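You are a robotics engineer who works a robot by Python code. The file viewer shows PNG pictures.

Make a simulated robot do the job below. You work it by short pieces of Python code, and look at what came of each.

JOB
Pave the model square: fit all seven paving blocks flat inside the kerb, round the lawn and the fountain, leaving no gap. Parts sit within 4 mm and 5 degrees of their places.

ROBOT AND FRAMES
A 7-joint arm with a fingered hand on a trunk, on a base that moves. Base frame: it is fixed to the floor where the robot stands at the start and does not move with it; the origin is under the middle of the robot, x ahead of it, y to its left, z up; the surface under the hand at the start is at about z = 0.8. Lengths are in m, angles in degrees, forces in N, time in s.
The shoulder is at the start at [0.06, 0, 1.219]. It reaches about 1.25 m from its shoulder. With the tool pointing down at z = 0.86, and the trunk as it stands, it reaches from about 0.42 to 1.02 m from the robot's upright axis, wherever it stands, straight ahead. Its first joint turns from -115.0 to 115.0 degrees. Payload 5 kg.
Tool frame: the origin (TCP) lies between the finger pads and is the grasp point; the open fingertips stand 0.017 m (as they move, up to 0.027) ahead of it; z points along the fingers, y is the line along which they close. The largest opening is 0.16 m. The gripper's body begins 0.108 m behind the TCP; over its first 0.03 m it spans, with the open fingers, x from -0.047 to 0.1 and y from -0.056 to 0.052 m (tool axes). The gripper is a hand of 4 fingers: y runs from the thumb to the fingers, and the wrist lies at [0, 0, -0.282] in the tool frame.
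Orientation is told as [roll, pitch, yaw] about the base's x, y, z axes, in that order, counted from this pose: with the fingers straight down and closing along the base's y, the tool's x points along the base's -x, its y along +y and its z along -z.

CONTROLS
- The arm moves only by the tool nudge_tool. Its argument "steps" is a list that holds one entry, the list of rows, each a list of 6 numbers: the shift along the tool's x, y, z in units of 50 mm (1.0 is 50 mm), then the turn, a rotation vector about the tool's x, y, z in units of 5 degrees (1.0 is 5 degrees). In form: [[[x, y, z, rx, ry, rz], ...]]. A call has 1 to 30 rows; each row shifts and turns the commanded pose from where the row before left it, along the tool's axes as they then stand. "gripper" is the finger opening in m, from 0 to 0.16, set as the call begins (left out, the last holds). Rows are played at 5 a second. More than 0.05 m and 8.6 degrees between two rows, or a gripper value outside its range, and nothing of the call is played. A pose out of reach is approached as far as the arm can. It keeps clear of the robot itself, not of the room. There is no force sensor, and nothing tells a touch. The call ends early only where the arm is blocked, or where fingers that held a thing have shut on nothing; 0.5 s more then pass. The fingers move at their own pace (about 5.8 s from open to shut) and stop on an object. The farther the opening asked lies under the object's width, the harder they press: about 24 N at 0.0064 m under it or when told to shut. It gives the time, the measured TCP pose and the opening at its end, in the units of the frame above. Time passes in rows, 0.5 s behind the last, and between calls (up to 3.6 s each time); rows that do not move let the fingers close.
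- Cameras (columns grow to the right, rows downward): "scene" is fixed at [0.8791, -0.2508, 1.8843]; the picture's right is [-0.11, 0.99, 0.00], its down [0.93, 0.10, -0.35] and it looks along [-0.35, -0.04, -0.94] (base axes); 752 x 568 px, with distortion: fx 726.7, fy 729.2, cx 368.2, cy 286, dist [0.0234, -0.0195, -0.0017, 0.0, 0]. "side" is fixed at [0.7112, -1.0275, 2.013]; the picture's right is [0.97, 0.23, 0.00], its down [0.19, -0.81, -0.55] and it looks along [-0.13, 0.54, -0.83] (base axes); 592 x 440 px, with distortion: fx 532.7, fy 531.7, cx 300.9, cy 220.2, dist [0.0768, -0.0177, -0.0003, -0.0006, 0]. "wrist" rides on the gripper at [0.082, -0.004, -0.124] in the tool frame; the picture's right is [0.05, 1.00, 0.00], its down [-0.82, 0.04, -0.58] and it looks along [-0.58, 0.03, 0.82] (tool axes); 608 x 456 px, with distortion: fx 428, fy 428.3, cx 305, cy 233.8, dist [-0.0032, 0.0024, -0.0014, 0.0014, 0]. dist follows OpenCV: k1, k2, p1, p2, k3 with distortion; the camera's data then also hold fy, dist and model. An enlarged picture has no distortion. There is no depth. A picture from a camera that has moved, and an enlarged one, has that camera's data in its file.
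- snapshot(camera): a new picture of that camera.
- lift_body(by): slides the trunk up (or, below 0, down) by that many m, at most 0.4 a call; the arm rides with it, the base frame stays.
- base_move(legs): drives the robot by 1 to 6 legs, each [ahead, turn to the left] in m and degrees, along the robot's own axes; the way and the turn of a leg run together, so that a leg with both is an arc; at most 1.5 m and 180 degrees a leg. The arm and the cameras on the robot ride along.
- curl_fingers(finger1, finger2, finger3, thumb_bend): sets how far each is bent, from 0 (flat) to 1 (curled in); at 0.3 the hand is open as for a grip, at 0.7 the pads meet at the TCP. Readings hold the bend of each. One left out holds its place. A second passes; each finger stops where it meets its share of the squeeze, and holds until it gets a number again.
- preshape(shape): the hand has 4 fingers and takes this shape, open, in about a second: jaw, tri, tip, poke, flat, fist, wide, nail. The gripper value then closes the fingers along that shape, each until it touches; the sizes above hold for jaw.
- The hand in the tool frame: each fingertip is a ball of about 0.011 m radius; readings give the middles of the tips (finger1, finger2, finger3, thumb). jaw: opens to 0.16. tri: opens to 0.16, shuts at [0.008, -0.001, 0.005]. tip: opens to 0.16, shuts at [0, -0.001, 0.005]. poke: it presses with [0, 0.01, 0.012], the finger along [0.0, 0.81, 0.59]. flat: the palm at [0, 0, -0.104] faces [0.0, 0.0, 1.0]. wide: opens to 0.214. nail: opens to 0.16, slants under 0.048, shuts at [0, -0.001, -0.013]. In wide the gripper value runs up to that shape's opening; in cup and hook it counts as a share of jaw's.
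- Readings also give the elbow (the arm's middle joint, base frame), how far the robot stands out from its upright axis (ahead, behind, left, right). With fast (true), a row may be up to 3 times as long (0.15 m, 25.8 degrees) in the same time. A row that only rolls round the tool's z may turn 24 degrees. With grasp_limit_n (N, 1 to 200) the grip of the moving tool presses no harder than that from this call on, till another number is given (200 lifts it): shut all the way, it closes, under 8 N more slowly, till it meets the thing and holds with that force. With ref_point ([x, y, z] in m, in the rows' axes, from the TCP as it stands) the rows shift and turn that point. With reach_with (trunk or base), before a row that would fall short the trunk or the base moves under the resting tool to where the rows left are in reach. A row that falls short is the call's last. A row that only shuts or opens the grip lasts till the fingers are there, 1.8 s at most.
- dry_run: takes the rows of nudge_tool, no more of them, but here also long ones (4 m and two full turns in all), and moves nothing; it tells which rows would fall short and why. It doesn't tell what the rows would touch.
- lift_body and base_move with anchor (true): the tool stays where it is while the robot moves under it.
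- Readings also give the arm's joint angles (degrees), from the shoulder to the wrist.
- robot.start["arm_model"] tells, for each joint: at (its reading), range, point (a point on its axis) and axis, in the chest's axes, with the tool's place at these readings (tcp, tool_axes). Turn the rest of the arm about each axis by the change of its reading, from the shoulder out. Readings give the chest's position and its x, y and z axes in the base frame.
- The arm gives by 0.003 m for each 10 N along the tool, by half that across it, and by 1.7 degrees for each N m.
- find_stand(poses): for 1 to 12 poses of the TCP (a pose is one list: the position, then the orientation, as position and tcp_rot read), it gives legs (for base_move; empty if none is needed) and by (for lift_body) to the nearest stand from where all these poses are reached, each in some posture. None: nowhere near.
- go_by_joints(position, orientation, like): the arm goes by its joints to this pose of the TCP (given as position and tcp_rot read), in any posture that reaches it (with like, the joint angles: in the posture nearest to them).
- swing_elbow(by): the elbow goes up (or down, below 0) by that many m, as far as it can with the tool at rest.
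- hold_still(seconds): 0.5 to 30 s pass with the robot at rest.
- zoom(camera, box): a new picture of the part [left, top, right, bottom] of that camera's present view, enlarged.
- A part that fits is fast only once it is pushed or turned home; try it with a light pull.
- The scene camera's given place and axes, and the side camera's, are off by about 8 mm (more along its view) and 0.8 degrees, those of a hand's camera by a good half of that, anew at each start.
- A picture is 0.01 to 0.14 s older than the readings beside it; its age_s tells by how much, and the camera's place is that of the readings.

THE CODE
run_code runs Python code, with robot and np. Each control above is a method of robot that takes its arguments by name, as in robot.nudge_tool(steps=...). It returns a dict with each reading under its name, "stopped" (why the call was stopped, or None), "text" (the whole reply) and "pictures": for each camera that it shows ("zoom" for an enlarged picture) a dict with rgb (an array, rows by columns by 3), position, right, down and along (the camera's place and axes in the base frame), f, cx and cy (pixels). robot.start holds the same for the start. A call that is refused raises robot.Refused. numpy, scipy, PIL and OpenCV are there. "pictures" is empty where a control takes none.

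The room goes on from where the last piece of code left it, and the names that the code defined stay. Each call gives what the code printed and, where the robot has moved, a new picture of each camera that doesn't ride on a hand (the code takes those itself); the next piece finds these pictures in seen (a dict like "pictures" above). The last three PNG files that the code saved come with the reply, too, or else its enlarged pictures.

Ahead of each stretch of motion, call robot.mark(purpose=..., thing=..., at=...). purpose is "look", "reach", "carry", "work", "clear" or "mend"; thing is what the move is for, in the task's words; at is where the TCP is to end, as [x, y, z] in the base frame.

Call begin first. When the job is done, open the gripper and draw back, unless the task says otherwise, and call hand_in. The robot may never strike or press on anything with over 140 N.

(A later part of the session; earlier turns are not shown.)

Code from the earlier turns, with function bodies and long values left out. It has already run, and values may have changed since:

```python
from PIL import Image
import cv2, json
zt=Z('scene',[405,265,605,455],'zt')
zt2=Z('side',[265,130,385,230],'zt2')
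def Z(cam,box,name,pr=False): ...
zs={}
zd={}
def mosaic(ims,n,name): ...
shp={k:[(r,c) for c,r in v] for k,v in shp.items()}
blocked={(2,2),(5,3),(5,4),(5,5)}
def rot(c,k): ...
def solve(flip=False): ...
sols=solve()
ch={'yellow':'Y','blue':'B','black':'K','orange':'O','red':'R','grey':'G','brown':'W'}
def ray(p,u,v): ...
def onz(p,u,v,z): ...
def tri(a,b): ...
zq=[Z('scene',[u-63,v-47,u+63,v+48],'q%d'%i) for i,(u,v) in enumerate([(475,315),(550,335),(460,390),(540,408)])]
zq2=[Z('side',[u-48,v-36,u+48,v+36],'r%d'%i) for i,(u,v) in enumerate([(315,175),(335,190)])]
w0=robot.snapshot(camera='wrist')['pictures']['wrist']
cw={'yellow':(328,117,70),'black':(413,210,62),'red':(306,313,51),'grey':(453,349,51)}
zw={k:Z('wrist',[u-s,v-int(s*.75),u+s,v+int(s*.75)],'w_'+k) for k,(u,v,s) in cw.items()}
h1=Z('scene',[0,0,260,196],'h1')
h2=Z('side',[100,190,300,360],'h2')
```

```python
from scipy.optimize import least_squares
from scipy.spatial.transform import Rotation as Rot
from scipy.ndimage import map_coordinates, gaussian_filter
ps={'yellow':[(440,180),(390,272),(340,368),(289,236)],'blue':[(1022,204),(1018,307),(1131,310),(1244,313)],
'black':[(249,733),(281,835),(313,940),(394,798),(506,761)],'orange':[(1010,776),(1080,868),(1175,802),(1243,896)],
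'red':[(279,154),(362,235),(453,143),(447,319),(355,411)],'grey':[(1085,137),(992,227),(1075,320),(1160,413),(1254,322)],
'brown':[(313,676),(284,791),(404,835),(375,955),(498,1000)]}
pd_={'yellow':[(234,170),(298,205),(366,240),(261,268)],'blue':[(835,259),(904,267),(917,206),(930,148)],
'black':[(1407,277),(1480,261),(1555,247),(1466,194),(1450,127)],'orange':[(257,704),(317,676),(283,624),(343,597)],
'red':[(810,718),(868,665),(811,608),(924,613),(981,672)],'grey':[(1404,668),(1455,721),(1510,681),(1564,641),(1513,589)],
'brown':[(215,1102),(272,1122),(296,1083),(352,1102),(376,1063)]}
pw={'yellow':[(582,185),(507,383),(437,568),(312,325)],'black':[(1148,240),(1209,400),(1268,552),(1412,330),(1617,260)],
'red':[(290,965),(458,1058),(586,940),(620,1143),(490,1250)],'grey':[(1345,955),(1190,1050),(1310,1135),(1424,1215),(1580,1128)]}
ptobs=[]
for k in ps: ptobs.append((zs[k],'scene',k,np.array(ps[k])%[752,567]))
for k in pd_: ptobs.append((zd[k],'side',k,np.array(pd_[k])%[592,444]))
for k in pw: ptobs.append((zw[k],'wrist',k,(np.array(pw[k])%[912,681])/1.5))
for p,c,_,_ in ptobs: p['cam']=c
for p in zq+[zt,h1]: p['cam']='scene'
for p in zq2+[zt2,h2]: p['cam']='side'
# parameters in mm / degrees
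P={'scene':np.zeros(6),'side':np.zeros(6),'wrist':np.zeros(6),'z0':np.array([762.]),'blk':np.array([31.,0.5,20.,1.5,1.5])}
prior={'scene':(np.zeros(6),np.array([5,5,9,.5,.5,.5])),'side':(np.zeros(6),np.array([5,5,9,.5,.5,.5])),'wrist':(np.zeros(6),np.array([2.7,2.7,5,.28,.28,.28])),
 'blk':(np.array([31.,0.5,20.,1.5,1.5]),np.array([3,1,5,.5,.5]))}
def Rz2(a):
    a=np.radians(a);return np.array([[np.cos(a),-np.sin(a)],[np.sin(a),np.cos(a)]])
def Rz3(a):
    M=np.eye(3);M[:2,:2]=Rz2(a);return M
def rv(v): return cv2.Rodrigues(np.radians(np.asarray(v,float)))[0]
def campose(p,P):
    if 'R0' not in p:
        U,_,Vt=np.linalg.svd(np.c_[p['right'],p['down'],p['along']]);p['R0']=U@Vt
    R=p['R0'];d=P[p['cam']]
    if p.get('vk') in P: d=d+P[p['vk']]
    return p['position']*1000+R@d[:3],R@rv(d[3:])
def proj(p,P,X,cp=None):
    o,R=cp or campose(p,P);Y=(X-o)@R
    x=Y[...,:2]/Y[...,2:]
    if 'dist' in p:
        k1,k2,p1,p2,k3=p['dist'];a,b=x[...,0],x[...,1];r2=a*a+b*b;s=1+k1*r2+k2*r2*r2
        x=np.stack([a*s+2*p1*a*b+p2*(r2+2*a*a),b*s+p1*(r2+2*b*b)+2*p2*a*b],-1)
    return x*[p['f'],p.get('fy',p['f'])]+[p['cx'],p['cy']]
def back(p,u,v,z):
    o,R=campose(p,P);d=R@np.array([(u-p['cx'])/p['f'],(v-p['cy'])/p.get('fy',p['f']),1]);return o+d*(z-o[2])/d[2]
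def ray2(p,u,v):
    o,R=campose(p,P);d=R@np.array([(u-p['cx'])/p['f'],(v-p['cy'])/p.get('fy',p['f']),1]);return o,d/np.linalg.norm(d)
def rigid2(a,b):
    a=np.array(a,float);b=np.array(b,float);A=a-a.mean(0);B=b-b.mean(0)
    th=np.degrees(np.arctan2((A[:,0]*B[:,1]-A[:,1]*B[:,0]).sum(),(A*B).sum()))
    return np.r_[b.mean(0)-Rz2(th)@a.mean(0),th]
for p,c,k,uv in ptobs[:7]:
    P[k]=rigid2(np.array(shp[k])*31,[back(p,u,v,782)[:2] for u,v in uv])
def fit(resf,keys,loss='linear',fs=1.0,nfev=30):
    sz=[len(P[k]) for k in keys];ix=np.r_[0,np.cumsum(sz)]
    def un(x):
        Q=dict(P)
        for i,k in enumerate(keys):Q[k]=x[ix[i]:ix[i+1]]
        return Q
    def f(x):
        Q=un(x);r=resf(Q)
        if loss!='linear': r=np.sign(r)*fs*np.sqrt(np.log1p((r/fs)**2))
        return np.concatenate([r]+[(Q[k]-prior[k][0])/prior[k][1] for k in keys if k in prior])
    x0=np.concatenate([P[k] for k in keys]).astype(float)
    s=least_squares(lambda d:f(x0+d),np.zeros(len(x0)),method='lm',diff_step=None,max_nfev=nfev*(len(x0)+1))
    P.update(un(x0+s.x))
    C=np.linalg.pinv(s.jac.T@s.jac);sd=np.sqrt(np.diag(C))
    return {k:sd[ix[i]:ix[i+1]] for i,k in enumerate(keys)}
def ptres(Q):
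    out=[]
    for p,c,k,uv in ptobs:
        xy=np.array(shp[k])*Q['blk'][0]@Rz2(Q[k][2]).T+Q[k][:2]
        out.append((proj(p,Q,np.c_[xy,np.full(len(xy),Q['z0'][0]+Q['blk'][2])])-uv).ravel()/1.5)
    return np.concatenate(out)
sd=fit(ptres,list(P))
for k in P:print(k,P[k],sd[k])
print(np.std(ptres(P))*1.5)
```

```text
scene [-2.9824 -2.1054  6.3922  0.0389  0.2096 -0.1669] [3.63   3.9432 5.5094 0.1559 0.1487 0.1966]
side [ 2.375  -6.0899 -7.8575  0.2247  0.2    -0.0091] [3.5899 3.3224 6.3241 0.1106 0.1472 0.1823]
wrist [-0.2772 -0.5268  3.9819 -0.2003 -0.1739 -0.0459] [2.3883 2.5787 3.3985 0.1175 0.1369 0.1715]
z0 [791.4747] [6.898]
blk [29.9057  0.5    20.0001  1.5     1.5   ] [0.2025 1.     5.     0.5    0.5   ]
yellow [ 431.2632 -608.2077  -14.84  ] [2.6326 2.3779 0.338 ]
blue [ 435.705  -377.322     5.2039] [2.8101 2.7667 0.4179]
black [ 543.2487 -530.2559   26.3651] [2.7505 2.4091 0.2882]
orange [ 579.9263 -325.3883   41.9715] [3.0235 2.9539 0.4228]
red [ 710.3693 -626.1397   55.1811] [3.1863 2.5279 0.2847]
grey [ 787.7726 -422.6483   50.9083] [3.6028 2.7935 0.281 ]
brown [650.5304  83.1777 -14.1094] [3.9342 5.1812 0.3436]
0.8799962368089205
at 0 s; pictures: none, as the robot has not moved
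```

```python
DIRS=[(1,0),(0,1),(-1,0),(0,-1)]
def objT(Q,key):
    v=Q[key]
    if len(v)==3:
        z=Q['z0'][0]+(Q['trd'][0] if key.endswith('@t') else 0)
        return Rz3(v[2]),np.array([v[0],v[1],z])
    return rv([v[4],v[5],0])@Rz3(v[2]),np.array([v[0],v[1],v[3]])
def nm(key): return key.split('@')[0].split('#')[0]
_gc={}
def geom(Q,key):
    """edges (n,2,3) in object axes, group id, kind, outward normal; boxes for occlusion"""
    n=nm(key)
    ck=(n,Q['blk'].tobytes(),Q['trd'].tobytes() if n=='tray' else b'')
    if ck in _gc: return _gc[ck]
    E=[];G=[];K=[];N=[];B=[]
    def side(c,d,half,hl,prof,g):
        d=np.array(d,float);t=np.array([-d[1],d[0]]);c=np.array(c,float)
        for kind,(ins,z) in prof.items():
            E.append([np.r_[c+d*(half-ins)-t*hl,z],np.r_[c+d*(half-ins)+t*hl,z]]);G.append(g);K.append(kind);N.append(np.r_[d,0])
    p,g,h,c,cb=Q['blk'];gi=0
    if n!='tray':
        for cell in shp[n]:
            lo=np.array(cell)*p-p/2;hi=lo+p
            for d in DIRS:
                if (cell[0]+d[0],cell[1]+d[1]) in shp[n]: continue
                side(np.array(cell)*p,d,p/2-g,p/2-4,{'top':(c,h),'up':(0,h-c),'low':(0,cb),'bot':(cb,0)},gi);gi+=1
                for a in (0,1):
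                    if d[a]>0:hi[a]-=g
                    if d[a]<0:lo[a]+=g
            B.append([np.r_[lo,cb],np.r_[hi,h-c]]);B.append([np.r_[lo+c,0],np.r_[hi-c,h]])
    else:
        zf,a,wk,hk,ck_,fh,fz,fc,lx,ly,lz,b=Q['trd']
        for d in DIRS:
            dd=np.array(d)
            side(dd*(a+wk/2),-dd,wk/2,a-4,{'top':(ck_,zf+hk),'up':(0,zf+hk-ck_),'foot':(0,zf)},gi);gi+=1
            side(dd*(a+wk/2),dd,wk/2,a-4,{'top':(ck_,zf+hk),'up':(0,zf+hk-ck_),'foot':(0,zf)},gi);gi+=1
            e=np.abs(dd)*wk/2+np.abs(dd[::-1])*(a+wk);B.append([np.r_[dd*(a+wk/2)-e,zf],np.r_[dd*(a+wk/2)+e,zf+hk-ck_]])
            side([-p/2,-p/2],dd,fh,fh-3,{'top':(fc,zf+fz),'up':(0,zf+fz-fc),'foot':(0,zf)},gi);gi+=1
        B.append([[-p/2-fh,-p/2-fh,zf],[-p/2+fh,-p/2+fh,zf+fz-fc]]);B.append([[-p/2-7,-p/2-7,zf],[-p/2+7,-p/2+7,zf+fz+11]])
        side([lx,45],(-1,0),0,38,{'top':(ck_,zf+lz),'up':(0,zf+lz-ck_),'foot':(0,zf)},gi);gi+=1
        side([74,ly],(0,-1),0,10,{'top':(ck_,zf+lz),'up':(0,zf+lz-ck_),'foot':(0,zf)},gi);gi+=1
        B.append([[lx,ly,zf],[a+.5,a+.5,zf+lz-ck_]])
    r=(np.array(E),np.array(G),K,np.array(N),np.array(B,float))
    if len(_gc)>600:_gc.clear()
    _gc[ck]=r;return r
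def hits(X,o,B):
    d=o-X;d=d/np.linalg.norm(d,axis=1,keepdims=True);d[np.abs(d)<1e-9]=1e-9
    t1=(B[None,:,0]-X[:,None])/d[:,None];t2=(B[None,:,1]-X[:,None])/d[:,None]
    tn=np.minimum(t1,t2).max(2);tf=np.maximum(t1,t2).min(2)
    return ((tf>tn)&(tf>0)).any(1),((tf>tn)&(tn<0)).any(1)
def collect(p,key,rng=8,others=(),step=2.0,thr=4,mask=None,inner=False):
    E,G,K,N,B=geom(P,key);R,t=objT(P,key);cp=campose(p,P);o=R.T@(cp[0]-t)
    if 'sm' not in p: p['sm']=gaussian_filter(p['rgb'].astype(np.float32),(0.7,0.7,0))
    im=p['sm'];H,W=im.shape[:2];idx=[];uv=[];tray=nm(key)=='tray'
    for g in np.unique(G):
        ii=np.where(G==g)[0];n=N[ii[0]];M=E[ii].mean(1)
        ang=np.arctan2((M-o)@n,(o-M)[:,2]);i=ii[np.argmax(ang)]
        A,Bb=E[i];L=np.linalg.norm(Bb-A);s=np.linspace(0,1,max(3,int(L/(step*(2 if L>60 else 1)))))[:,None];X=A+(Bb-A)*s
        a_=ang.max();out=n*np.cos(a_)+np.array([0,0,1])*np.sin(a_)
        fr,bk=hits(X+out*0.8,o,B);ok=~fr&~bk
        fr,bk=hits(X+out*2.0,o,B);ok&=~fr&~bk
        if tray: ok&=~((X[:,0]>57)&(X[:,1]>-3)&(X[:,0]<96)&(X[:,1]<96)&(g<12))
        Xw=X@R.T+t
        for k2 in others:
            if k2==key: continue
            R2,t2=objT(P,k2);fr,bk=hits((Xw+R@out*1.0-t2)@R2,R2.T@(cp[0]-t2),geom(P,k2)[4]);ok&=~fr
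        if ((Xw-cp[0])@cp[1][:,2]).min()<20: continue
        q=proj(p,P,Xw,cp);tv=q[-1]-q[0];tv/=np.linalg.norm(tv);nv=np.array([-tv[1],tv[0]])
        if (proj(p,P,Xw[0]+R@out,cp)-q[0])@nv<0:nv=-nv
        ok&=(q[:,0]>rng+3)&(q[:,0]<W-rng-4)&(q[:,1]>rng+3)&(q[:,1]<H-rng-4)
        for qq in q[ok]:
            if mask is not None and mask[int(qq[1]),int(qq[0])]: continue
            ss=np.arange(-rng-1,rng+1.01,0.5)
            pts=qq+ss[:,None,None]*nv+np.array([-2,-1,0,1,2])[None,:,None]*tv
            pr=np.stack([map_coordinates(im[...,c],[pts[...,1],pts[...,0]],order=1).mean(1) for c in range(3)],-1)
            df=pr[2:]-pr[:-2];lum=df.mean(1,keepdims=True);gr=np.sqrt((lum[:,0]*(0.5 if tray else 1))**2+((df-lum)**2).sum(1)*2)
            j=np.argmax(gr)
            if j==0 or j==len(gr)-1 or gr[j]<thr: continue
            dj=(gr[j-1]-gr[j+1])/(2*(gr[j-1]-2*gr[j]+gr[j+1]))
            idx.append(i);uv.append(qq+nv*(ss[j+1]+dj*0.5))
    return dict(p=p,key=key,idx=np.array(idx,int),uv=np.array(uv).reshape(-1,2))
def eres1(Q,ob):
    if len(ob['idx'])==0: return np.zeros(0)
    E=geom(Q,ob['key'])[0];R,t=objT(Q,ob['key']);q=proj(ob['p'],Q,E@R.T+t)[ob['idx']]
    d=q[:,1]-q[:,0];d/=np.linalg.norm(d,axis=1,keepdims=True);w=ob['uv']-q[:,0]
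    return d[:,0]*w[:,1]-d[:,1]*w[:,0]
def eres(obs,sig=1.0): return lambda Q:np.concatenate([eres1(Q,o) for o in obs])/sig
def overlay(p,keys,obs=(),sc=1.0,kinds=('up','low','foot')):
    im=cv2.resize(p['rgb'],None,fx=sc,fy=sc,interpolation=cv2.INTER_CUBIC).copy()
    for key in keys:
        E,G,K,N,B=geom(P,key);R,t=objT(P,key);q=(proj(p,P,E@R.T+t)+.5)*sc-.5
        for e,k in zip(q,K):
            if k in kinds and np.abs(e).max()<2e4: cv2.line(im,tuple(int(x) for x in e[0]*16),tuple(int(x) for x in e[1]*16),(0,255,0) if k in('up','top') else (0,255,255),1,cv2.LINE_AA,4)
    for o in obs:
        if o['p'] is p:
            for u in o['uv']: cv2.circle(im,tuple(int(x) for x in((u+.5)*sc-.5)*16),20,(255,0,255),-1,cv2.LINE_AA,4)
    return im
P['trd']=np.array([6,91.5,14,12,1,14.5,14,1,60.5,0.5,10,0.])
prior['trd']=(P['trd'].copy(),np.array([2,3,3,3,.5,2,4,.5,2,2,3,1]))
cn=[back(zt,u,v,P['z0'][0]+17)[:2] for u,v in [(239,66),(581,146),(168,399),(532,485)]]
P['tray']=rigid2([(-91,-91),(-91,91),(91,-91),(91,91)],cn);print(cn,P['tray'])
views=[(p,k) for p,c,k,_ in ptobs]
for rng in (10,4):
    obs=[collect(p,k,rng) for p,k in views]
    sd=fit(eres(obs),[k for k in P if k not in('tray','trd')],loss='c',fs=1.5,nfev=8)
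    print(np.median(np.abs(eres(obs)(P))),len(eres(obs)(P)))
for k in sd:print(k,P[k],sd[k])
tv=[(p,'tray') for p in zq+zq2]
for rng in (14,6,3):
    ot=[collect(p,k,rng) for p,k in tv]
    sd=fit(eres(ot),['tray','trd'],loss='c',fs=1.5,nfev=10)
    print(np.median(np.abs(eres(ot)(P))),len(eres(ot)(P)))
for k in sd:print(k,P[k],sd[k])
mosaic([overlay(p,['tray'],ot) for p in zq+zq2],2,'m1')
mosaic([overlay(p,[k],obs) for p,k in views[4:7]+views[11:17]],3,'m2')
```

```text
[array([ 458.2456, -152.5583]), array([482.2925,  26.8686]), array([ 638.8126, -175.5351]), array([661.0662,   5.2668])] [560.1042 -73.9895  -7.1982]
0.12132026225973025 1922
0.08789621282603788 2034
scene [-3.1615 -3.3551  5.0678 -0.0146  0.2818 -0.1988] [3.0751 3.3546 5.308  0.0402 0.0737 0.1789]
side [ 2.4473 -2.7287 -7.8903  0.4209  0.2215 -0.0022] [2.9998 2.5812 6.259  0.0284 0.1091 0.1593]
wrist [ 0.5933 -0.2489  3.3815 -0.2652 -0.1583 -0.0777] [2.2823 2.5508 3.2122 0.0239 0.1125 0.1558]
z0 [790.6717] [4.5186]
blk [30.1757  0.5223 23.4944  2.2011  1.4953] [0.1898 0.0162 0.4776 0.3362 0.4407]
yellow [ 431.2715 -607.8254  -14.8414] [2.435  2.2237 0.1949]
blue [ 435.5198 -376.8594    5.1384] [2.5778 2.5386 0.1997]
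black [ 543.557  -529.8027   26.4988] [2.5387 2.2286 0.1935]
orange [ 580.0688 -324.8155   42.368 ] [2.7961 2.7032 0.1987]
red [ 710.4206 -625.7035   55.1484] [2.947  2.3603 0.1938]
grey [ 788.118  -422.1177   50.8947] [3.3571 2.5705 0.1974]
brown [650.5241  84.5219 -14.1805] [3.7082 4.6807 0.1956]
1.059905898383359 1040
0.49717936431319787 1078
0.40428698456317136 951
tray [558.8085 -73.5285  -7.5488] [0.0299 0.0311 0.0171]
trd [ 9.326  93.5009 10.5361 16.0288  0.8659 16.0344  5.8008  1.1281 62.2992  0.9921 10.7975  0.    ] [0.1051 0.0374 0.058  0.517  0.4876 0.0488 0.5642 0.4962 0.2656 0.0677 1.1896 1.    ]
at 0 s; pictures: m1.png
```

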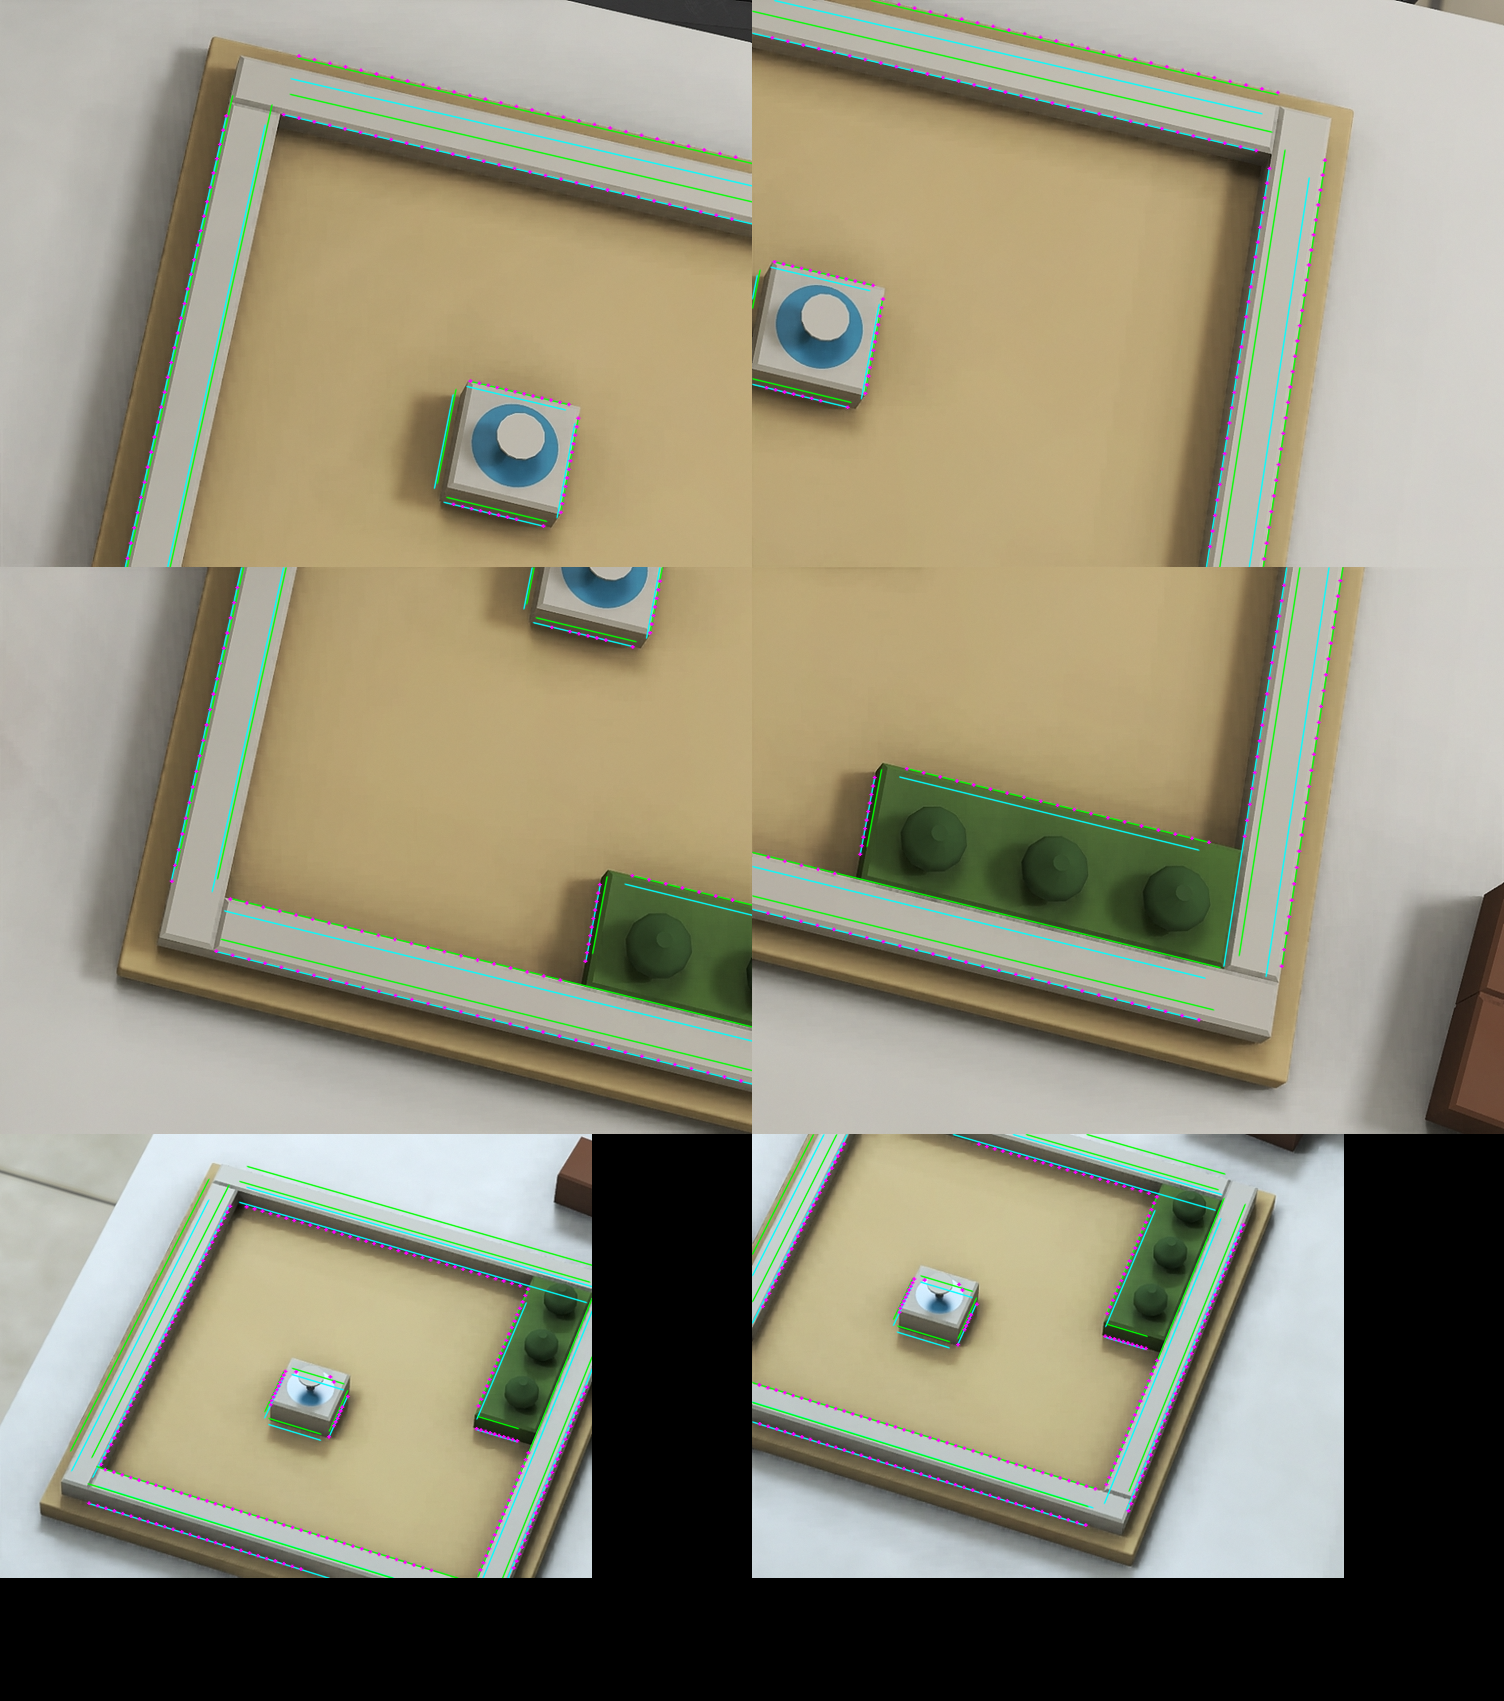

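```python
def tpts(Q):
    zf,a,wk,hk,c,fh,fz,fc,lx,ly,lz,b=Q['trd'];p=Q['blk'][0];o=a+wk;u=zf+hk-c;f=zf+fz-fc;m=-p/2
    return [(zq[0],(279.5,114.5),(-a,-a,u)),(zq[0],(241,56),(-o,-o,u)),(zq[0],(469,381.5),(m-fh,m-fh,f)),(zq[0],(580,407),(m-fh,m+fh,f)),(zq[0],(560,513),(m+fh,m+fh,f)),(zq[0],(447,487),(m+fh,m-fh,f)),(zq[0],(440.5,500),(m+fh,m-fh,zf)),(zq[0],(552,526),(m+fh,m+fh,zf)),
    (zq[1],(1271-752,153),(-a,a,u)),(zq[1],(1331-752,118),(-o,o,u)),(zq[2],(226,899-567),(a,-a,u)),(zq[2],(160,938-567),(o,-o,u)),(zq[2],(158,946-567),(o,-o,zf)),
    (zq[3],(1226-752,968-567),(a,a,u)),(zq[3],(1270-752,1037-567),(o,o,u)),(zq[3],(882-752,764-567),(lx,ly,zf+lz-c))]+\
    [(zq2[0],np.array(q)/1.5,X) for q,X in [((357,85),(-a,a,u)),((150,501),(-a,-a,u)),((92,522),(-o,-o,u)),((93,540),(-o,-o,zf)),((406,403),(m-fh,m-fh,f)),((406,429),(m-fh,m-fh,zf)),((495,428),(m+fh,m-fh,f)),((494,453),(m+fh,m-fh,zf)),((526,364),(m+fh,m+fh,f)),((439,337),(m-fh,m+fh,f))]]+\
    [(zq2[1],(np.array(q)-[888,0])/1.5,X) for q,X in [((1418,535),(a,-a,u)),((1446,584),(o,-o,u)),((1443,600),(o,-o,zf)),((1415,284),(lx,ly,zf+lz-c)),((1414,302),(lx,ly,zf)),((1646,83),(o,o,u))]]
def tres(Q):
    R,t=objT(Q,'tray');return np.concatenate([proj(p,Q,R@np.array(X)+t)-q for p,q,X in tpts(Q)])
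P['trd']=prior['trd'][0].copy()
sd=fit(tres,['tray','trd']);print(np.std(tres(P)))
for k in sd:print(k,P[k],sd[k])
for rng in (2.5,2):
    ot=[collect(p,k,rng) for p,k in tv]
    sd=fit(eres(ot),['tray','trd'],loss='c',fs=1.0,nfev=10)
    print(np.median(np.abs(eres(ot)(P))),len(eres(ot)(P)))
for k in sd:print(k,P[k],sd[k])
mosaic([overlay(p,['tray'],ot) for p in zq+zq2],2,'m1')
R,t=objT(P,'tray')
print('fountain top',R.T@(tri(ray2(zq[0],521,436),ray2(zq2[0],466/1.5,363/1.5))[0]-t))
print('tree top',R.T@(tri(ray2(zq[3],939-752,832-567),ray2(zq2[0],785/1.5,372/1.5))[0]-t))
print('tree top',R.T@(tri(ray2(zq[3],1061-752,862-567),ray2(zq2[0],814/1.5,301/1.5))[0]-t))
print('plate corner',R.T@(tri(ray2(zq[2],118,968-567),ray2(zq2[1],(1457-888)/1.5,631/1.5))[0]-t))
```

```text
0.6866887219039582
tray [560.5875 -73.2051  -7.4276] [0.0879 0.0874 0.032 ]
trd [10.4621 90.9763 13.5541 10.2665  1.0524 14.4309 13.5336  1.0073 61.0685  0.2099  9.8454  0.    ] [0.3361 0.0853 0.1112 0.6047 0.4873 0.0694 0.6369 0.4962 0.2681 0.2787 0.9535 1.    ]
0.12558559223446863 952
0.11807586608627352 933
tray [560.4876 -73.3891  -7.5342] [0.0252 0.0242 0.0165]
trd [10.0494 90.9962 13.5456 11.1466  1.0113 14.6048 14.1007  0.9984 60.7198  0.4708 10.4468  0.    ] [0.084  0.0264 0.0425 0.5011 0.4876 0.0384 0.5368 0.4961 0.2695 0.0607 1.2034 1.    ]
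fountain top [-15.1906 -14.9337  32.5464]
tree top [78.6098 15.0387 35.2874]
tree top [78.5329 45.2244 35.2734]
plate corner [ 112.357  -112.5052    9.698 ]
at 0 s; pictures: m1.png
```

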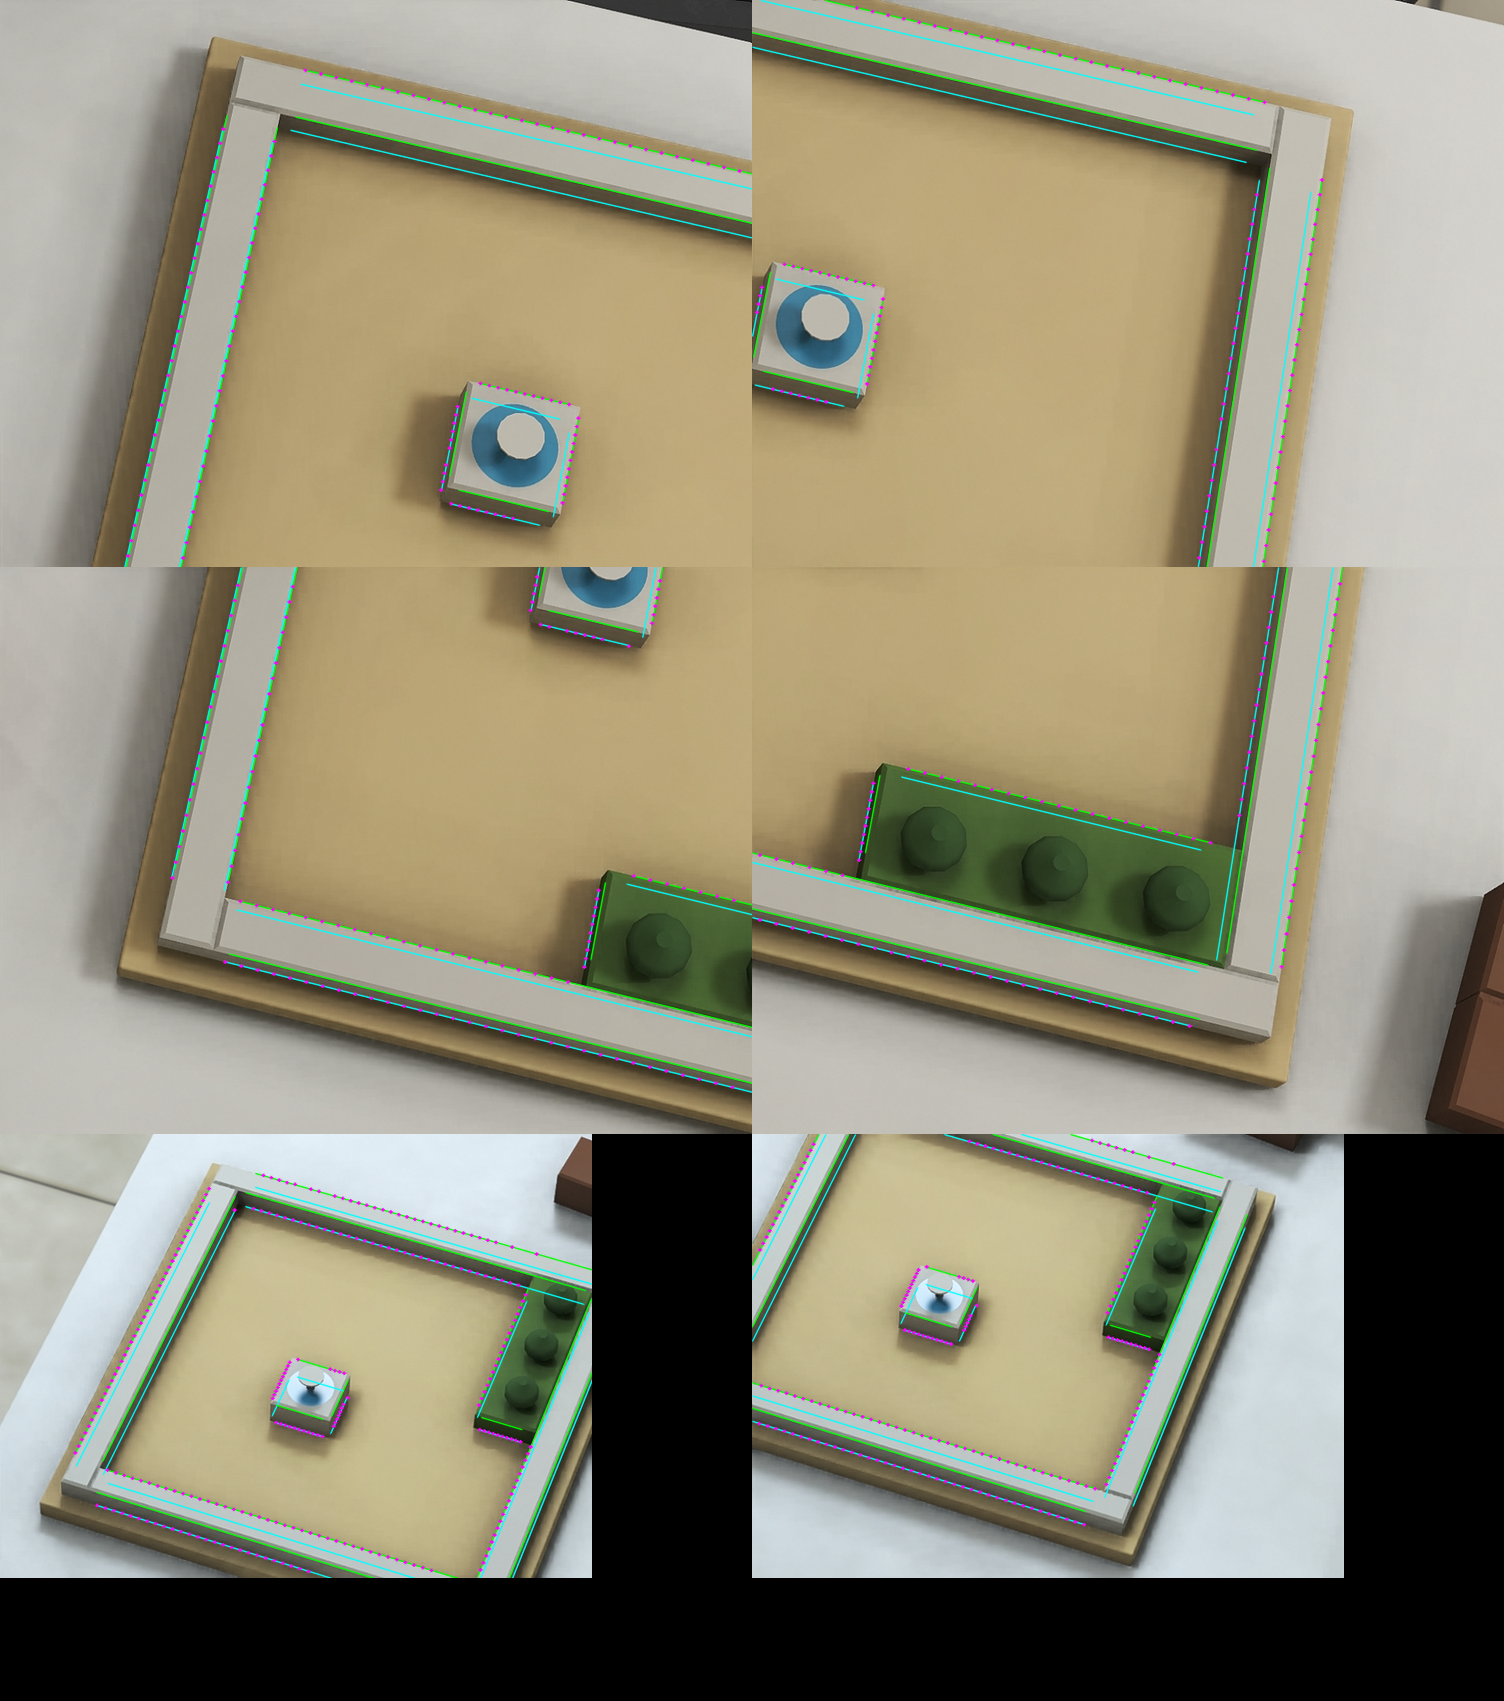

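```python
def Z(cam,box,name=None):
    p=robot.zoom(camera=cam,box=[int(b) for b in box])['pictures']['zoom'];p['cam']=cam
    if name: Image.fromarray(p['rgb']).save(name+'.png')
    return p
s1=Z('side',[310,80,590,290],'s1');s2=Z('scene',[300,228,752,568],'s2');s3=Z('side',[130,310,303,440],'s3')
```

```text
at 0 s; pictures: s1.png, s2.png, s3.png
```

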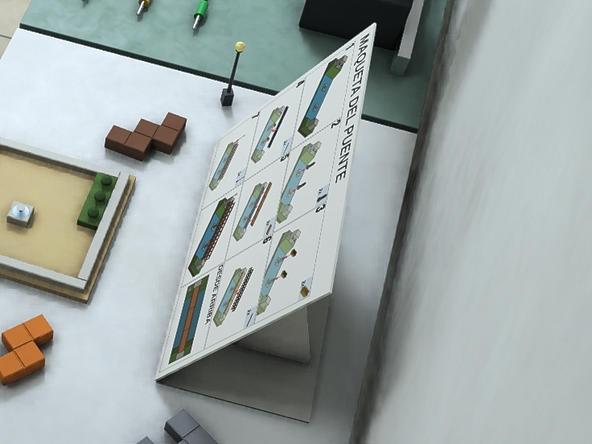

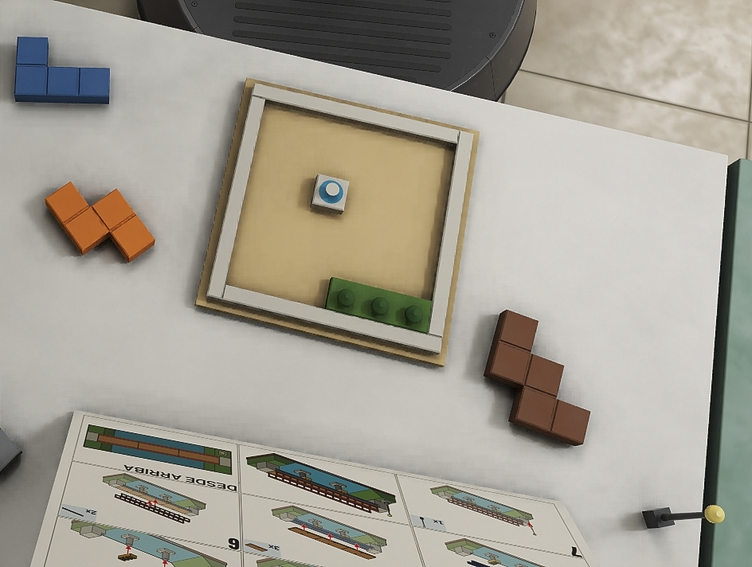

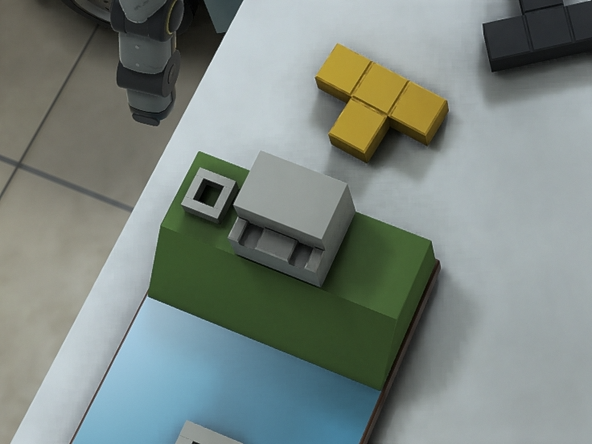

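```python
BL=tri(ray2(s1,155,378),ray2(s2,74,411));BR=tri(ray2(s1,215,144),ray2(s2,560,504));print(BL,BR)
def onplane(r,o,n): return r[0]+r[1]*((o-r[0])@n)/(r[1]@n)
a,b=ray2(s2,74,411),ray2(s2,32,566);TL=onplane(ray2(s1,330,292),a[0],np.cross(a[1],b[1]))
a,b=ray2(s2,560,504),ray2(s2,593,566);TR=onplane(ray2(s1,374,23),a[0],np.cross(a[1],b[1]));print(TL,TR)
print('lamp',tri(ray2(s1,240,47),ray2(s2,714,514)))
sc0=dict(robot.start['pictures']['scene'],cam='scene');w0['cam']='wrist'
print('abut',tri(ray2(s3,261,151),ray2(sc0,121,209)),tri(ray2(s3,348,183),ray2(sc0,105,242)))
print('bank',tri(ray2(s3,432,241),ray2(sc0,103,285)),tri(ray2(s3,200,151),ray2(sc0,139,193)))
# grips in board cells: centre (X,Y), axis, width in cells, yaw at the place (relative to the board)
sol=sols[0]
grip={'brown':((0.85,1.5),2,0),'blue':((1,0.2),3,-90),'orange':((0.5,4),2,-90),'grey':((4,0),1,-180),'yellow':((3.8,4),3,-180),'red':((4,2),3,-90),'black':((2,4),3,0)}
def target(k):
    kk,dx,dy,_=sol[k][1];p=P['blk'][0];t=P['tray']
    return np.r_[t[:2]+Rz2(t[2])@((np.array([dx,dy])-2.5)*p),t[2]+90*kk]
def wrap(a): return (a+180)%360-180
def gposes(k,key=None):
    c,w,yw=grip[k];p=P['blk'][0];t=P['tray'];T=target(k);B=P[key or k]
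    pl=t[:2]+Rz2(t[2])@((np.array(c)-2.5)*p);d=wrap(T[2]-B[2])
    pk=B[:2]+Rz2(-d)@(pl-T[:2])
    return np.r_[pk,t[2]+yw-d],np.r_[pl,t[2]+yw]
for k in grip: print(k,*gposes(k))
R_0=np.diag([-1.,1,-1])
def Rof(rpy): return Rot.from_euler('xyz',rpy,degrees=True).as_matrix()@R_0
last=robot.start
def cur(): return np.array(last['position'])*1000,Rof(last['tcp_rot'])
def torows(poses,start):
    p,R=start;rows=[]
    for q,S in poses:
        rows.append([float(x) for x in np.r_[R.T@(q-p)/50,np.degrees(Rot.from_matrix(R.T@S).as_rotvec())/5]]);p,R=q,S
    return rows
for ks_ in (['brown','blue'],['orange','grey'],['yellow'],['black']):
    L=[]
    for k in ks_:
        for g in gposes(k): L.append((np.r_[g[:2],830],Rof([0,0,g[2]])))
    print(ks_,robot.dry_run(steps=[torows(L,cur())])['text'])
L=[(np.r_[g[:2],830],Rof([0,0,g[2]])) for g in (gposes('red')[1],gposes('red')[0],gposes('red')[1])]
print(robot.dry_run(steps=[torows(L,cur())])['text'])
```

```text
(array([ 761.481 , -295.4337,  801.3173]), np.float64(1.0855402535705125)) (array([789.2944, 130.3602, 778.2398]), np.float64(1.007558150949606))
[ 912.4938 -304.3385 1055.7266] [ 936.565    99.8361 1069.6958]
lamp (array([793.6575, 203.5473, 903.2969]), np.float64(0.4690336945611217))
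abut (array([ 424.2157, -674.3419,  894.8635]), np.float64(0.8216505219322653)) (array([ 483.7995, -682.826 ,  900.8573]), np.float64(1.8180229126077714))
bank (array([ 535.449 , -690.8409,  851.3092]), np.float64(5.358296374705076)) (array([ 374.4645, -670.3839,  853.0991]), np.float64(0.5565053021201013))
brown [700.692   98.3011  75.8195] [507.1709 -96.7759  -7.5342]
blue [ 456.8608 -344.6429    5.1384] [ 506.5146 -136.2591  -97.5342]
orange [ 592.196 -293.333 -137.632] [506.5921 -20.6031 -97.5342]
grey [ 807.1513 -398.7017 -129.1053] [ 595.4689 -154.112  -187.5342]
yellow [ 466.624  -592.2195 -104.8414] [ 605.3122  -33.6599 -187.5342]
red [ 727.6646 -600.9403 -214.8516] [603.3821 -94.2816 -97.5342]
black [ 557.0989 -489.3334 -153.5012] [551.4649 -26.538   -7.5342]
['brown', 'blue'] every row is in reach
fingertips at the last pose, as now bent (base frame): [[0.6, -0.119, 0.822], [0.596, -0.148, 0.823], [0.592, -0.178, 0.823], [0.416, -0.124, 0.825]]
['orange', 'grey'] every row is in reach
fingertips at the last pose, as now bent (base frame): [[0.614, -0.248, 0.823], [0.584, -0.244, 0.823], [0.554, -0.24, 0.823], [0.608, -0.063, 0.825]]
['yellow'] every row is in reach
fingertips at the last pose, as now bent (base frame): [[0.623, -0.127, 0.822], [0.594, -0.123, 0.822], [0.564, -0.119, 0.822], [0.618, 0.057, 0.825]]
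['black'] every row is in reach
fingertips at the last pose, as now bent (base frame): [[0.534, 0.066, 0.822], [0.564, 0.062, 0.822], [0.593, 0.058, 0.822], [0.54, -0.118, 0.825]]
every row is in reach
fingertips at the last pose, as now bent (base frame): [[0.697, -0.077, 0.822], [0.693, -0.106, 0.822], [0.689, -0.136, 0.822], [0.512, -0.083, 0.825]]
at 0 s; pictures: scene, side
```

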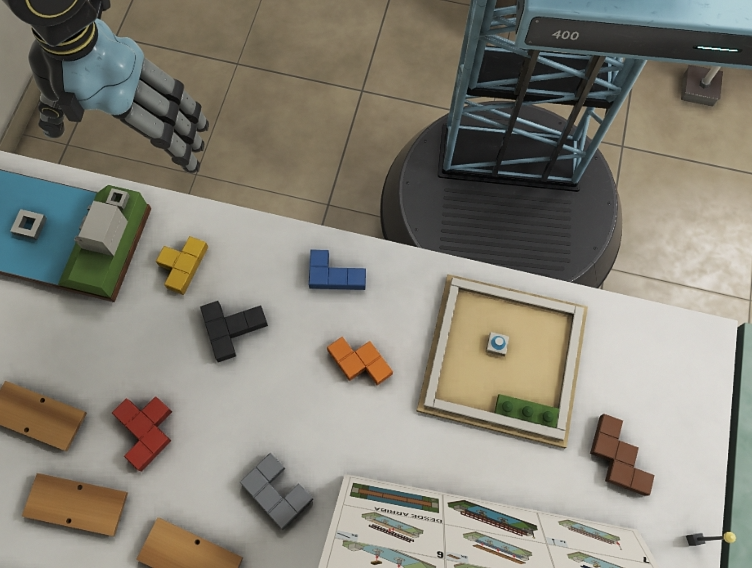

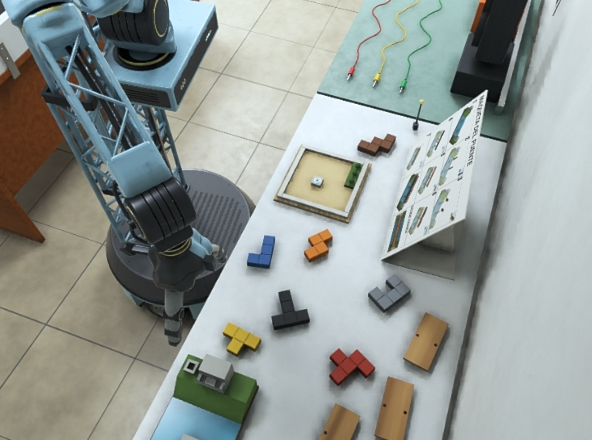

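```python
from scipy.spatial.transform import Slerp
def timed(pts,Rs,vmax=45,wmax=8.0,ramp=3.0):
    pts=np.array(pts);dp=np.linalg.norm(np.diff(pts,axis=0),axis=1)/vmax
    dr=np.degrees((Rs[:-1].inv()*Rs[1:]).magnitude())/wmax
    s=np.r_[0,np.cumsum((dp**6+dr**6)**(1/6)+1e-9)];S=s[-1]
    N=int(np.ceil(S+ramp if S>ramp else 2*np.sqrt(S*ramp)));N=max(N,1)
    tt=np.linspace(0,N,N*50+1);v=np.minimum(1,np.minimum(tt,N-tt)/ramp);c=np.r_[0,np.cumsum((v[1:]+v[:-1])/2)];c=np.clip(c/c[-1]*S,0,S)
    sl=Slerp(s,Rs)
    return [(np.array([np.interp(x,s,pts[:,i]) for i in range(3)]),sl(x).as_matrix()) for x in c[50::50]]
def arc(p0,e0,p1,e1,h0=0,h1=0,v0=0,v1=0,**kw):
    """straight up by v0, a smooth arch, straight down by v1; e = roll,pitch,yaw"""
    p0=np.array(p0,float);p1=np.array(p1,float);up=np.array([0,0,1.]);e0=np.array(e0,float);e1=np.array(e1,float)
    a=p0+up*v0;d=p1+up*v1;b=a+up*h0;c=d+up*h1;t=np.linspace(0,1,300)[:,None]
    X=(1-t)**3*a+3*(1-t)**2*t*b+3*(1-t)*t*t*c+t**3*d;E=e0+(e1-e0)*(3*t*t-2*t**3)
    X=np.r_[[p0],X,[p1]];E=np.r_[[e0],E,[e1]]
    return timed(X,Rot.from_euler('xyz',E,degrees=True)*Rot.from_matrix(R_0),**kw)
cmd=cur();yawc=0.
log=[]
def show(r):
    print('t',r['time'],'pos',r['position'],'rot',r['tcp_rot'],'w',r['width'],'stopped',r['stopped']);print(' tips',r['fingertips'],'J',r['joint angles'])
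    print(' meas-cmd',np.array(r['position'])*1000-cmd[0],np.degrees(Rot.from_matrix(Rof(r['tcp_rot'])@cmd[1].T).as_rotvec()))
def play(poses,**kw):
    global last,cmd
    rows=torows(poses,cmd);assert len(rows)<=30,len(rows)
    last=robot.nudge_tool(steps=[rows],**kw);cmd=poses[-1];log.append((cmd,{k:v for k,v in last.items() if k!='pictures'}));print(len(rows),'rows');show(last);return last
def eul(R,near):
    e=Rot.from_matrix(R@R_0.T).as_euler('xyz',degrees=True);e[2]=near+wrap(e[2]-near);return e
pk,pl=gposes('brown')
goal=np.r_[pk[:2],890]
poses=arc(cmd[0],eul(cmd[1],0),goal,[0,0,pk[2]],h0=0,h1=40)
print(len(poses),robot.dry_run(steps=[torows(poses,cmd)])['text'])
robot.mark(purpose='reach',thing='brown paving block',at=[pk[0]/1000,pk[1]/1000,0.825])
last=robot.preshape(shape='tip');show(last)
r=play(poses,gripper=0.078);yawc=pk[2]
print(r['text'],r['pictures'].keys())
def snap(c,name=None):
    p=robot.snapshot(camera=c)['pictures'][c];p['cam']=c
    if name: Image.fromarray(p['rgb']).save(name+'.png')
    return p
w1=snap('wrist','w1')
```

```text
21 every row is in reach
fingertips at the last pose, as now bent (base frame): [[0.606, 0.091, 0.882], [0.614, 0.12, 0.882], [0.621, 0.149, 0.882], [0.79, 0.075, 0.885]]
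t 0.9 pos [0.4004, -0.6174, 1.0776] rot [0.1, 0.0, 0.0] w 0.1602 stopped None
 tips [[0.0299, 0.1241, -0.0139], [0.0003, 0.0893, 0.0077], [-0.0301, 0.1242, -0.0136], [0.0003, -0.093, 0.0039]] J [85.6, 38.6, 35.3, 94.0, -25.9, 55.7, -131.4]
 meas-cmd [0.  0.  0.1] [0. 0. 0.]
21 rows
t 5.6 pos [0.7003, 0.1, 0.8883] rot [0.2, 0.4, 75.9] w 0.078 stopped None
 tips [[0.0299, 0.1208, -0.0128], [0.0, 0.0492, 0.0065], [-0.0307, 0.1209, -0.0113], [0.0001, -0.0523, 0.0039]] J [21.2, 53.0, 41.0, 105.4, -51.5, 42.6, -116.6]
 meas-cmd [-0.392   1.6989 -1.7   ] [-0.339   0.2917  0.0798]
time: 5.6
position: [0.7003, 0.1, 0.8883]
tcp_rot: [0.2, 0.4, 75.9]
width: 0.078
shape: tip
bend: [0.03, 0.51, 0.03, 0.5]
fingertips: [[0.0299, 0.1208, -0.0128], [0.0, 0.0492, 0.0065], [-0.0307, 0.1209, -0.0113], [0.0001, -0.0523, 0.0039]]
joint angles: [21.2, 53.0, 41.0, 105.4, -51.5, 42.6, -116.6]
elbow: [0.4569, -0.1237, 1.4957]
joints allow a turn about the tool's z of: [360.0, -70.0]
trunk travel left (down, up): [-0.574, 0.416]
robot x, y, heading: [0.0015, 0.0006, 0.0]
stands out: [0.795, 0.31, 0.35, 0.35]
chest position: [-0.0005, 0.001, 1.2176]
chest axes: [[1.0, 0.0, -0.0002], [0.0, 1.0, 0.0], [0.0002, 0.0, 1.0]] dict_keys([])
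at 6 s; pictures: scene, side, w1.png
```

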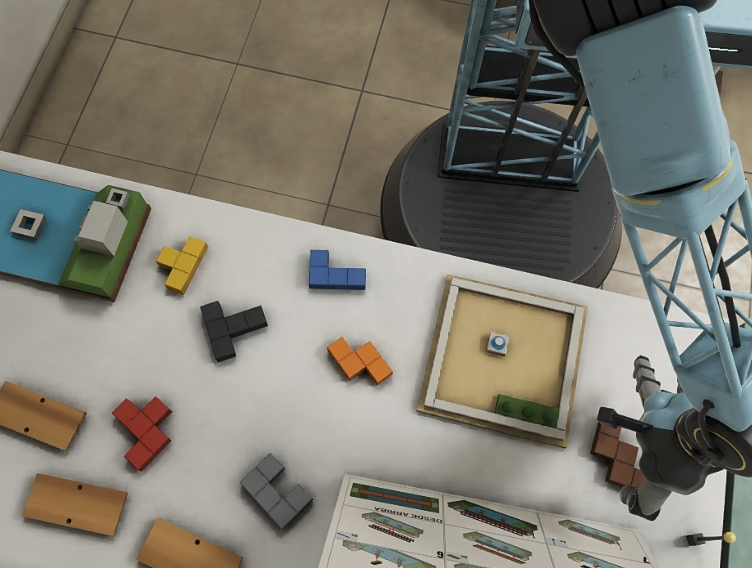

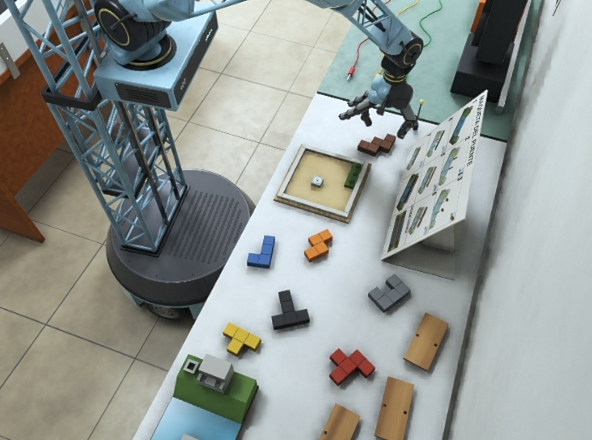

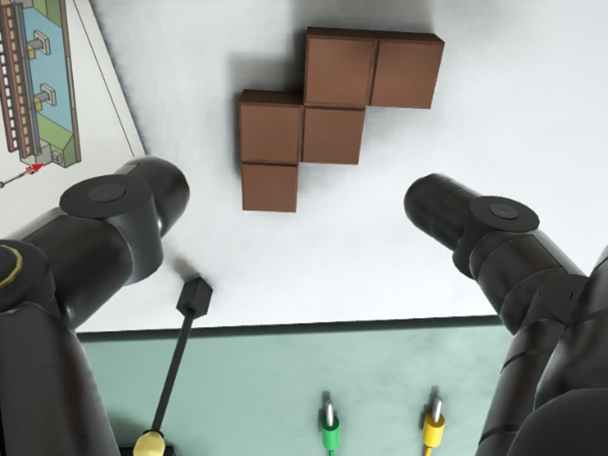

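```python
r=robot.snapshot(camera='wrist');print({k:v for k,v in r.items() if k!='pictures'})
w1z=Z('wrist',[190,10,490,235],'w1z');print({k:v for k,v in w1z.items() if k!='rgb'})
# wrist camera mount as given, from the start reading
p_,R_=np.array(robot.start['position'])*1000,Rof(robot.start['tcp_rot']);campose(w0,P);campose(w1z,P)
Mt=R_.T@(w0['position']*1000-p_);MR=R_.T@w0['R0'];print(Mt,MR)
def toolof(p):
    campose(p,P);R=p['R0']@MR.T;return p['position']*1000-R@Mt,R
print(toolof(w1z)[0],eul(toolof(w1z)[1],75))
P['brown#1']=P['brown'].copy()
for rng in (30,10,3):
    o=collect(w1z,'brown#1',rng);fit(eres([o]),['brown#1'],loss='c',fs=3)
print(P['brown#1'],P['brown'],np.median(np.abs(eres1(P,o))))
o=collect(w1z,'brown#1',6);o['key']='brown'
def addview(p,name,s=(0.2,0.04)):
    p['vk']=name;P[name]=np.zeros(6);prior[name]=(np.zeros(6),np.array([s[0]]*3+[s[1]]*3))
addview(w1z,'v1')
for p in zw.values(): addview(p,'v0')
allobs=obs+ot+[o]
gkeys=['scene','side','wrist','z0','blk','trd','tray']+list(shp)+['v0','v1']
sd=fit(eres(allobs),gkeys,loss='c',fs=2,nfev=15)
for k in sd:print(k,P[k],sd[k])
print(np.median(np.abs(eres1(P,o))))
def tipov(p,tips,im=None,sc=1):
    im=p['rgb'].copy() if im is None else im
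    t,R=toolnow;o=campose(p,P)[0]
    for q in tips:
        c=t+R@(np.array(q)*1000);d=(c-o)/np.linalg.norm(c-o);a=np.cross(d,[0.3,0.5,0.1]);a/=np.linalg.norm(a);b=np.cross(d,a);th=np.linspace(0,2*np.pi,60)[:,None]
        cv2.polylines(im,[(((proj(p,P,c+11*(np.cos(th)*a+np.sin(th)*b))+.5)*sc-.5)*16).astype(np.int32)],True,(255,255,0),1,cv2.LINE_AA,4)
    return im
toolnow=toolof(w1z)
wa=Z('wrist',[80,130,230,243]);wb=Z('wrist',[370,145,520,258]);sa=Z('side',[335,85,432,158]);sb=Z('scene',[570,400,700,530])
mosaic([tipov(p,last['fingertips']) for p in (wa,wb,sa,sb)],2,'m1')
```

```text
{'stopped': None, 'text': 'taken', 'taken': ''}
{'position': array([0.6842, 0.0205, 1.0141]), 'right': array([-0.9809,  0.1945,  0.0017]), 'down': array([0.1607, 0.8056, 0.5702]), 'along': array([ 0.1095,  0.5595, -0.8215]), 'f': 865.3, 'cx': 233.7, 'cy': 451.7, 'age_s': 0.14, 'cam': 'wrist'}
[  82.5      -3.8818 -125.007 ] [[ 0.051  -0.8151 -0.5771]
 [ 0.9987  0.0434  0.027 ]
 [ 0.0031 -0.5777  0.8162]]
[699.7778 100.4282 888.3348] [ 0.245   0.5428 75.8625]
[650.4125  82.5006 -14.2996] [650.5241  84.5219 -14.1805] 0.7897620446714102
scene [-4.3152 -3.8596  7.866   0.0009  0.3207 -0.1964] [1.9456 1.7387 3.1949 0.0299 0.0553 0.1289]
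side [ 1.3887 -3.784  -3.7699  0.4059  0.2491 -0.0038] [2.7286 2.0145 3.4047 0.0238 0.0791 0.1151]
wrist [ 1.3372  0.3234  3.4462 -0.2737 -0.1219 -0.0803] [1.0983 1.9067 2.8384 0.0446 0.0907 0.116 ]
z0 [792.9104] [3.2351]
blk [30.0659  0.5463 23.7293  2.5779  1.3574] [0.0528 0.0147 0.445  0.3207 0.4291]
trd [ 9.822  90.6472 13.4614 11.1636  0.9972 14.5443 14.069   0.9989 60.6046  0.4604 10.9385  0.    ] [0.4418 0.1581 0.0463 0.5005 0.4877 0.0439 0.5349 0.4961 0.2981 0.0593 1.2462 1.    ]
tray [560.1108 -74.6897  -7.5441] [0.8497 1.145  0.1383]
yellow [ 431.3467 -606.9021  -14.844 ] [1.4612 1.2344 0.143 ]
blue [ 435.6192 -376.9202    5.132 ] [1.0017 0.9977 0.1496]
black [ 543.1881 -529.2232   26.4885] [1.3972 1.3386 0.1412]
orange [ 579.5814 -325.1306   42.3517] [1.0909 1.2558 0.1484]
red [ 709.3345 -624.7335   55.1345] [1.7518 1.7399 0.1415]
grey [ 786.7718 -422.0347   50.872 ] [1.512  1.762  0.1461]
brown [649.801   82.5697 -14.224 ] [1.0455 1.3889 0.1422]
v0 [ 0.0058  0.025  -0.0222 -0.0088 -0.0132  0.021 ] [0.1997 0.1958 0.1954 0.0387 0.0389 0.0358]
v1 [ 0.0015 -0.0233  0.0277  0.0032  0.0107 -0.0227] [0.1998 0.1956 0.1956 0.0391 0.0393 0.0361]
0.238089513842475
at 6 s; pictures: w1z.png, m1.png
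```

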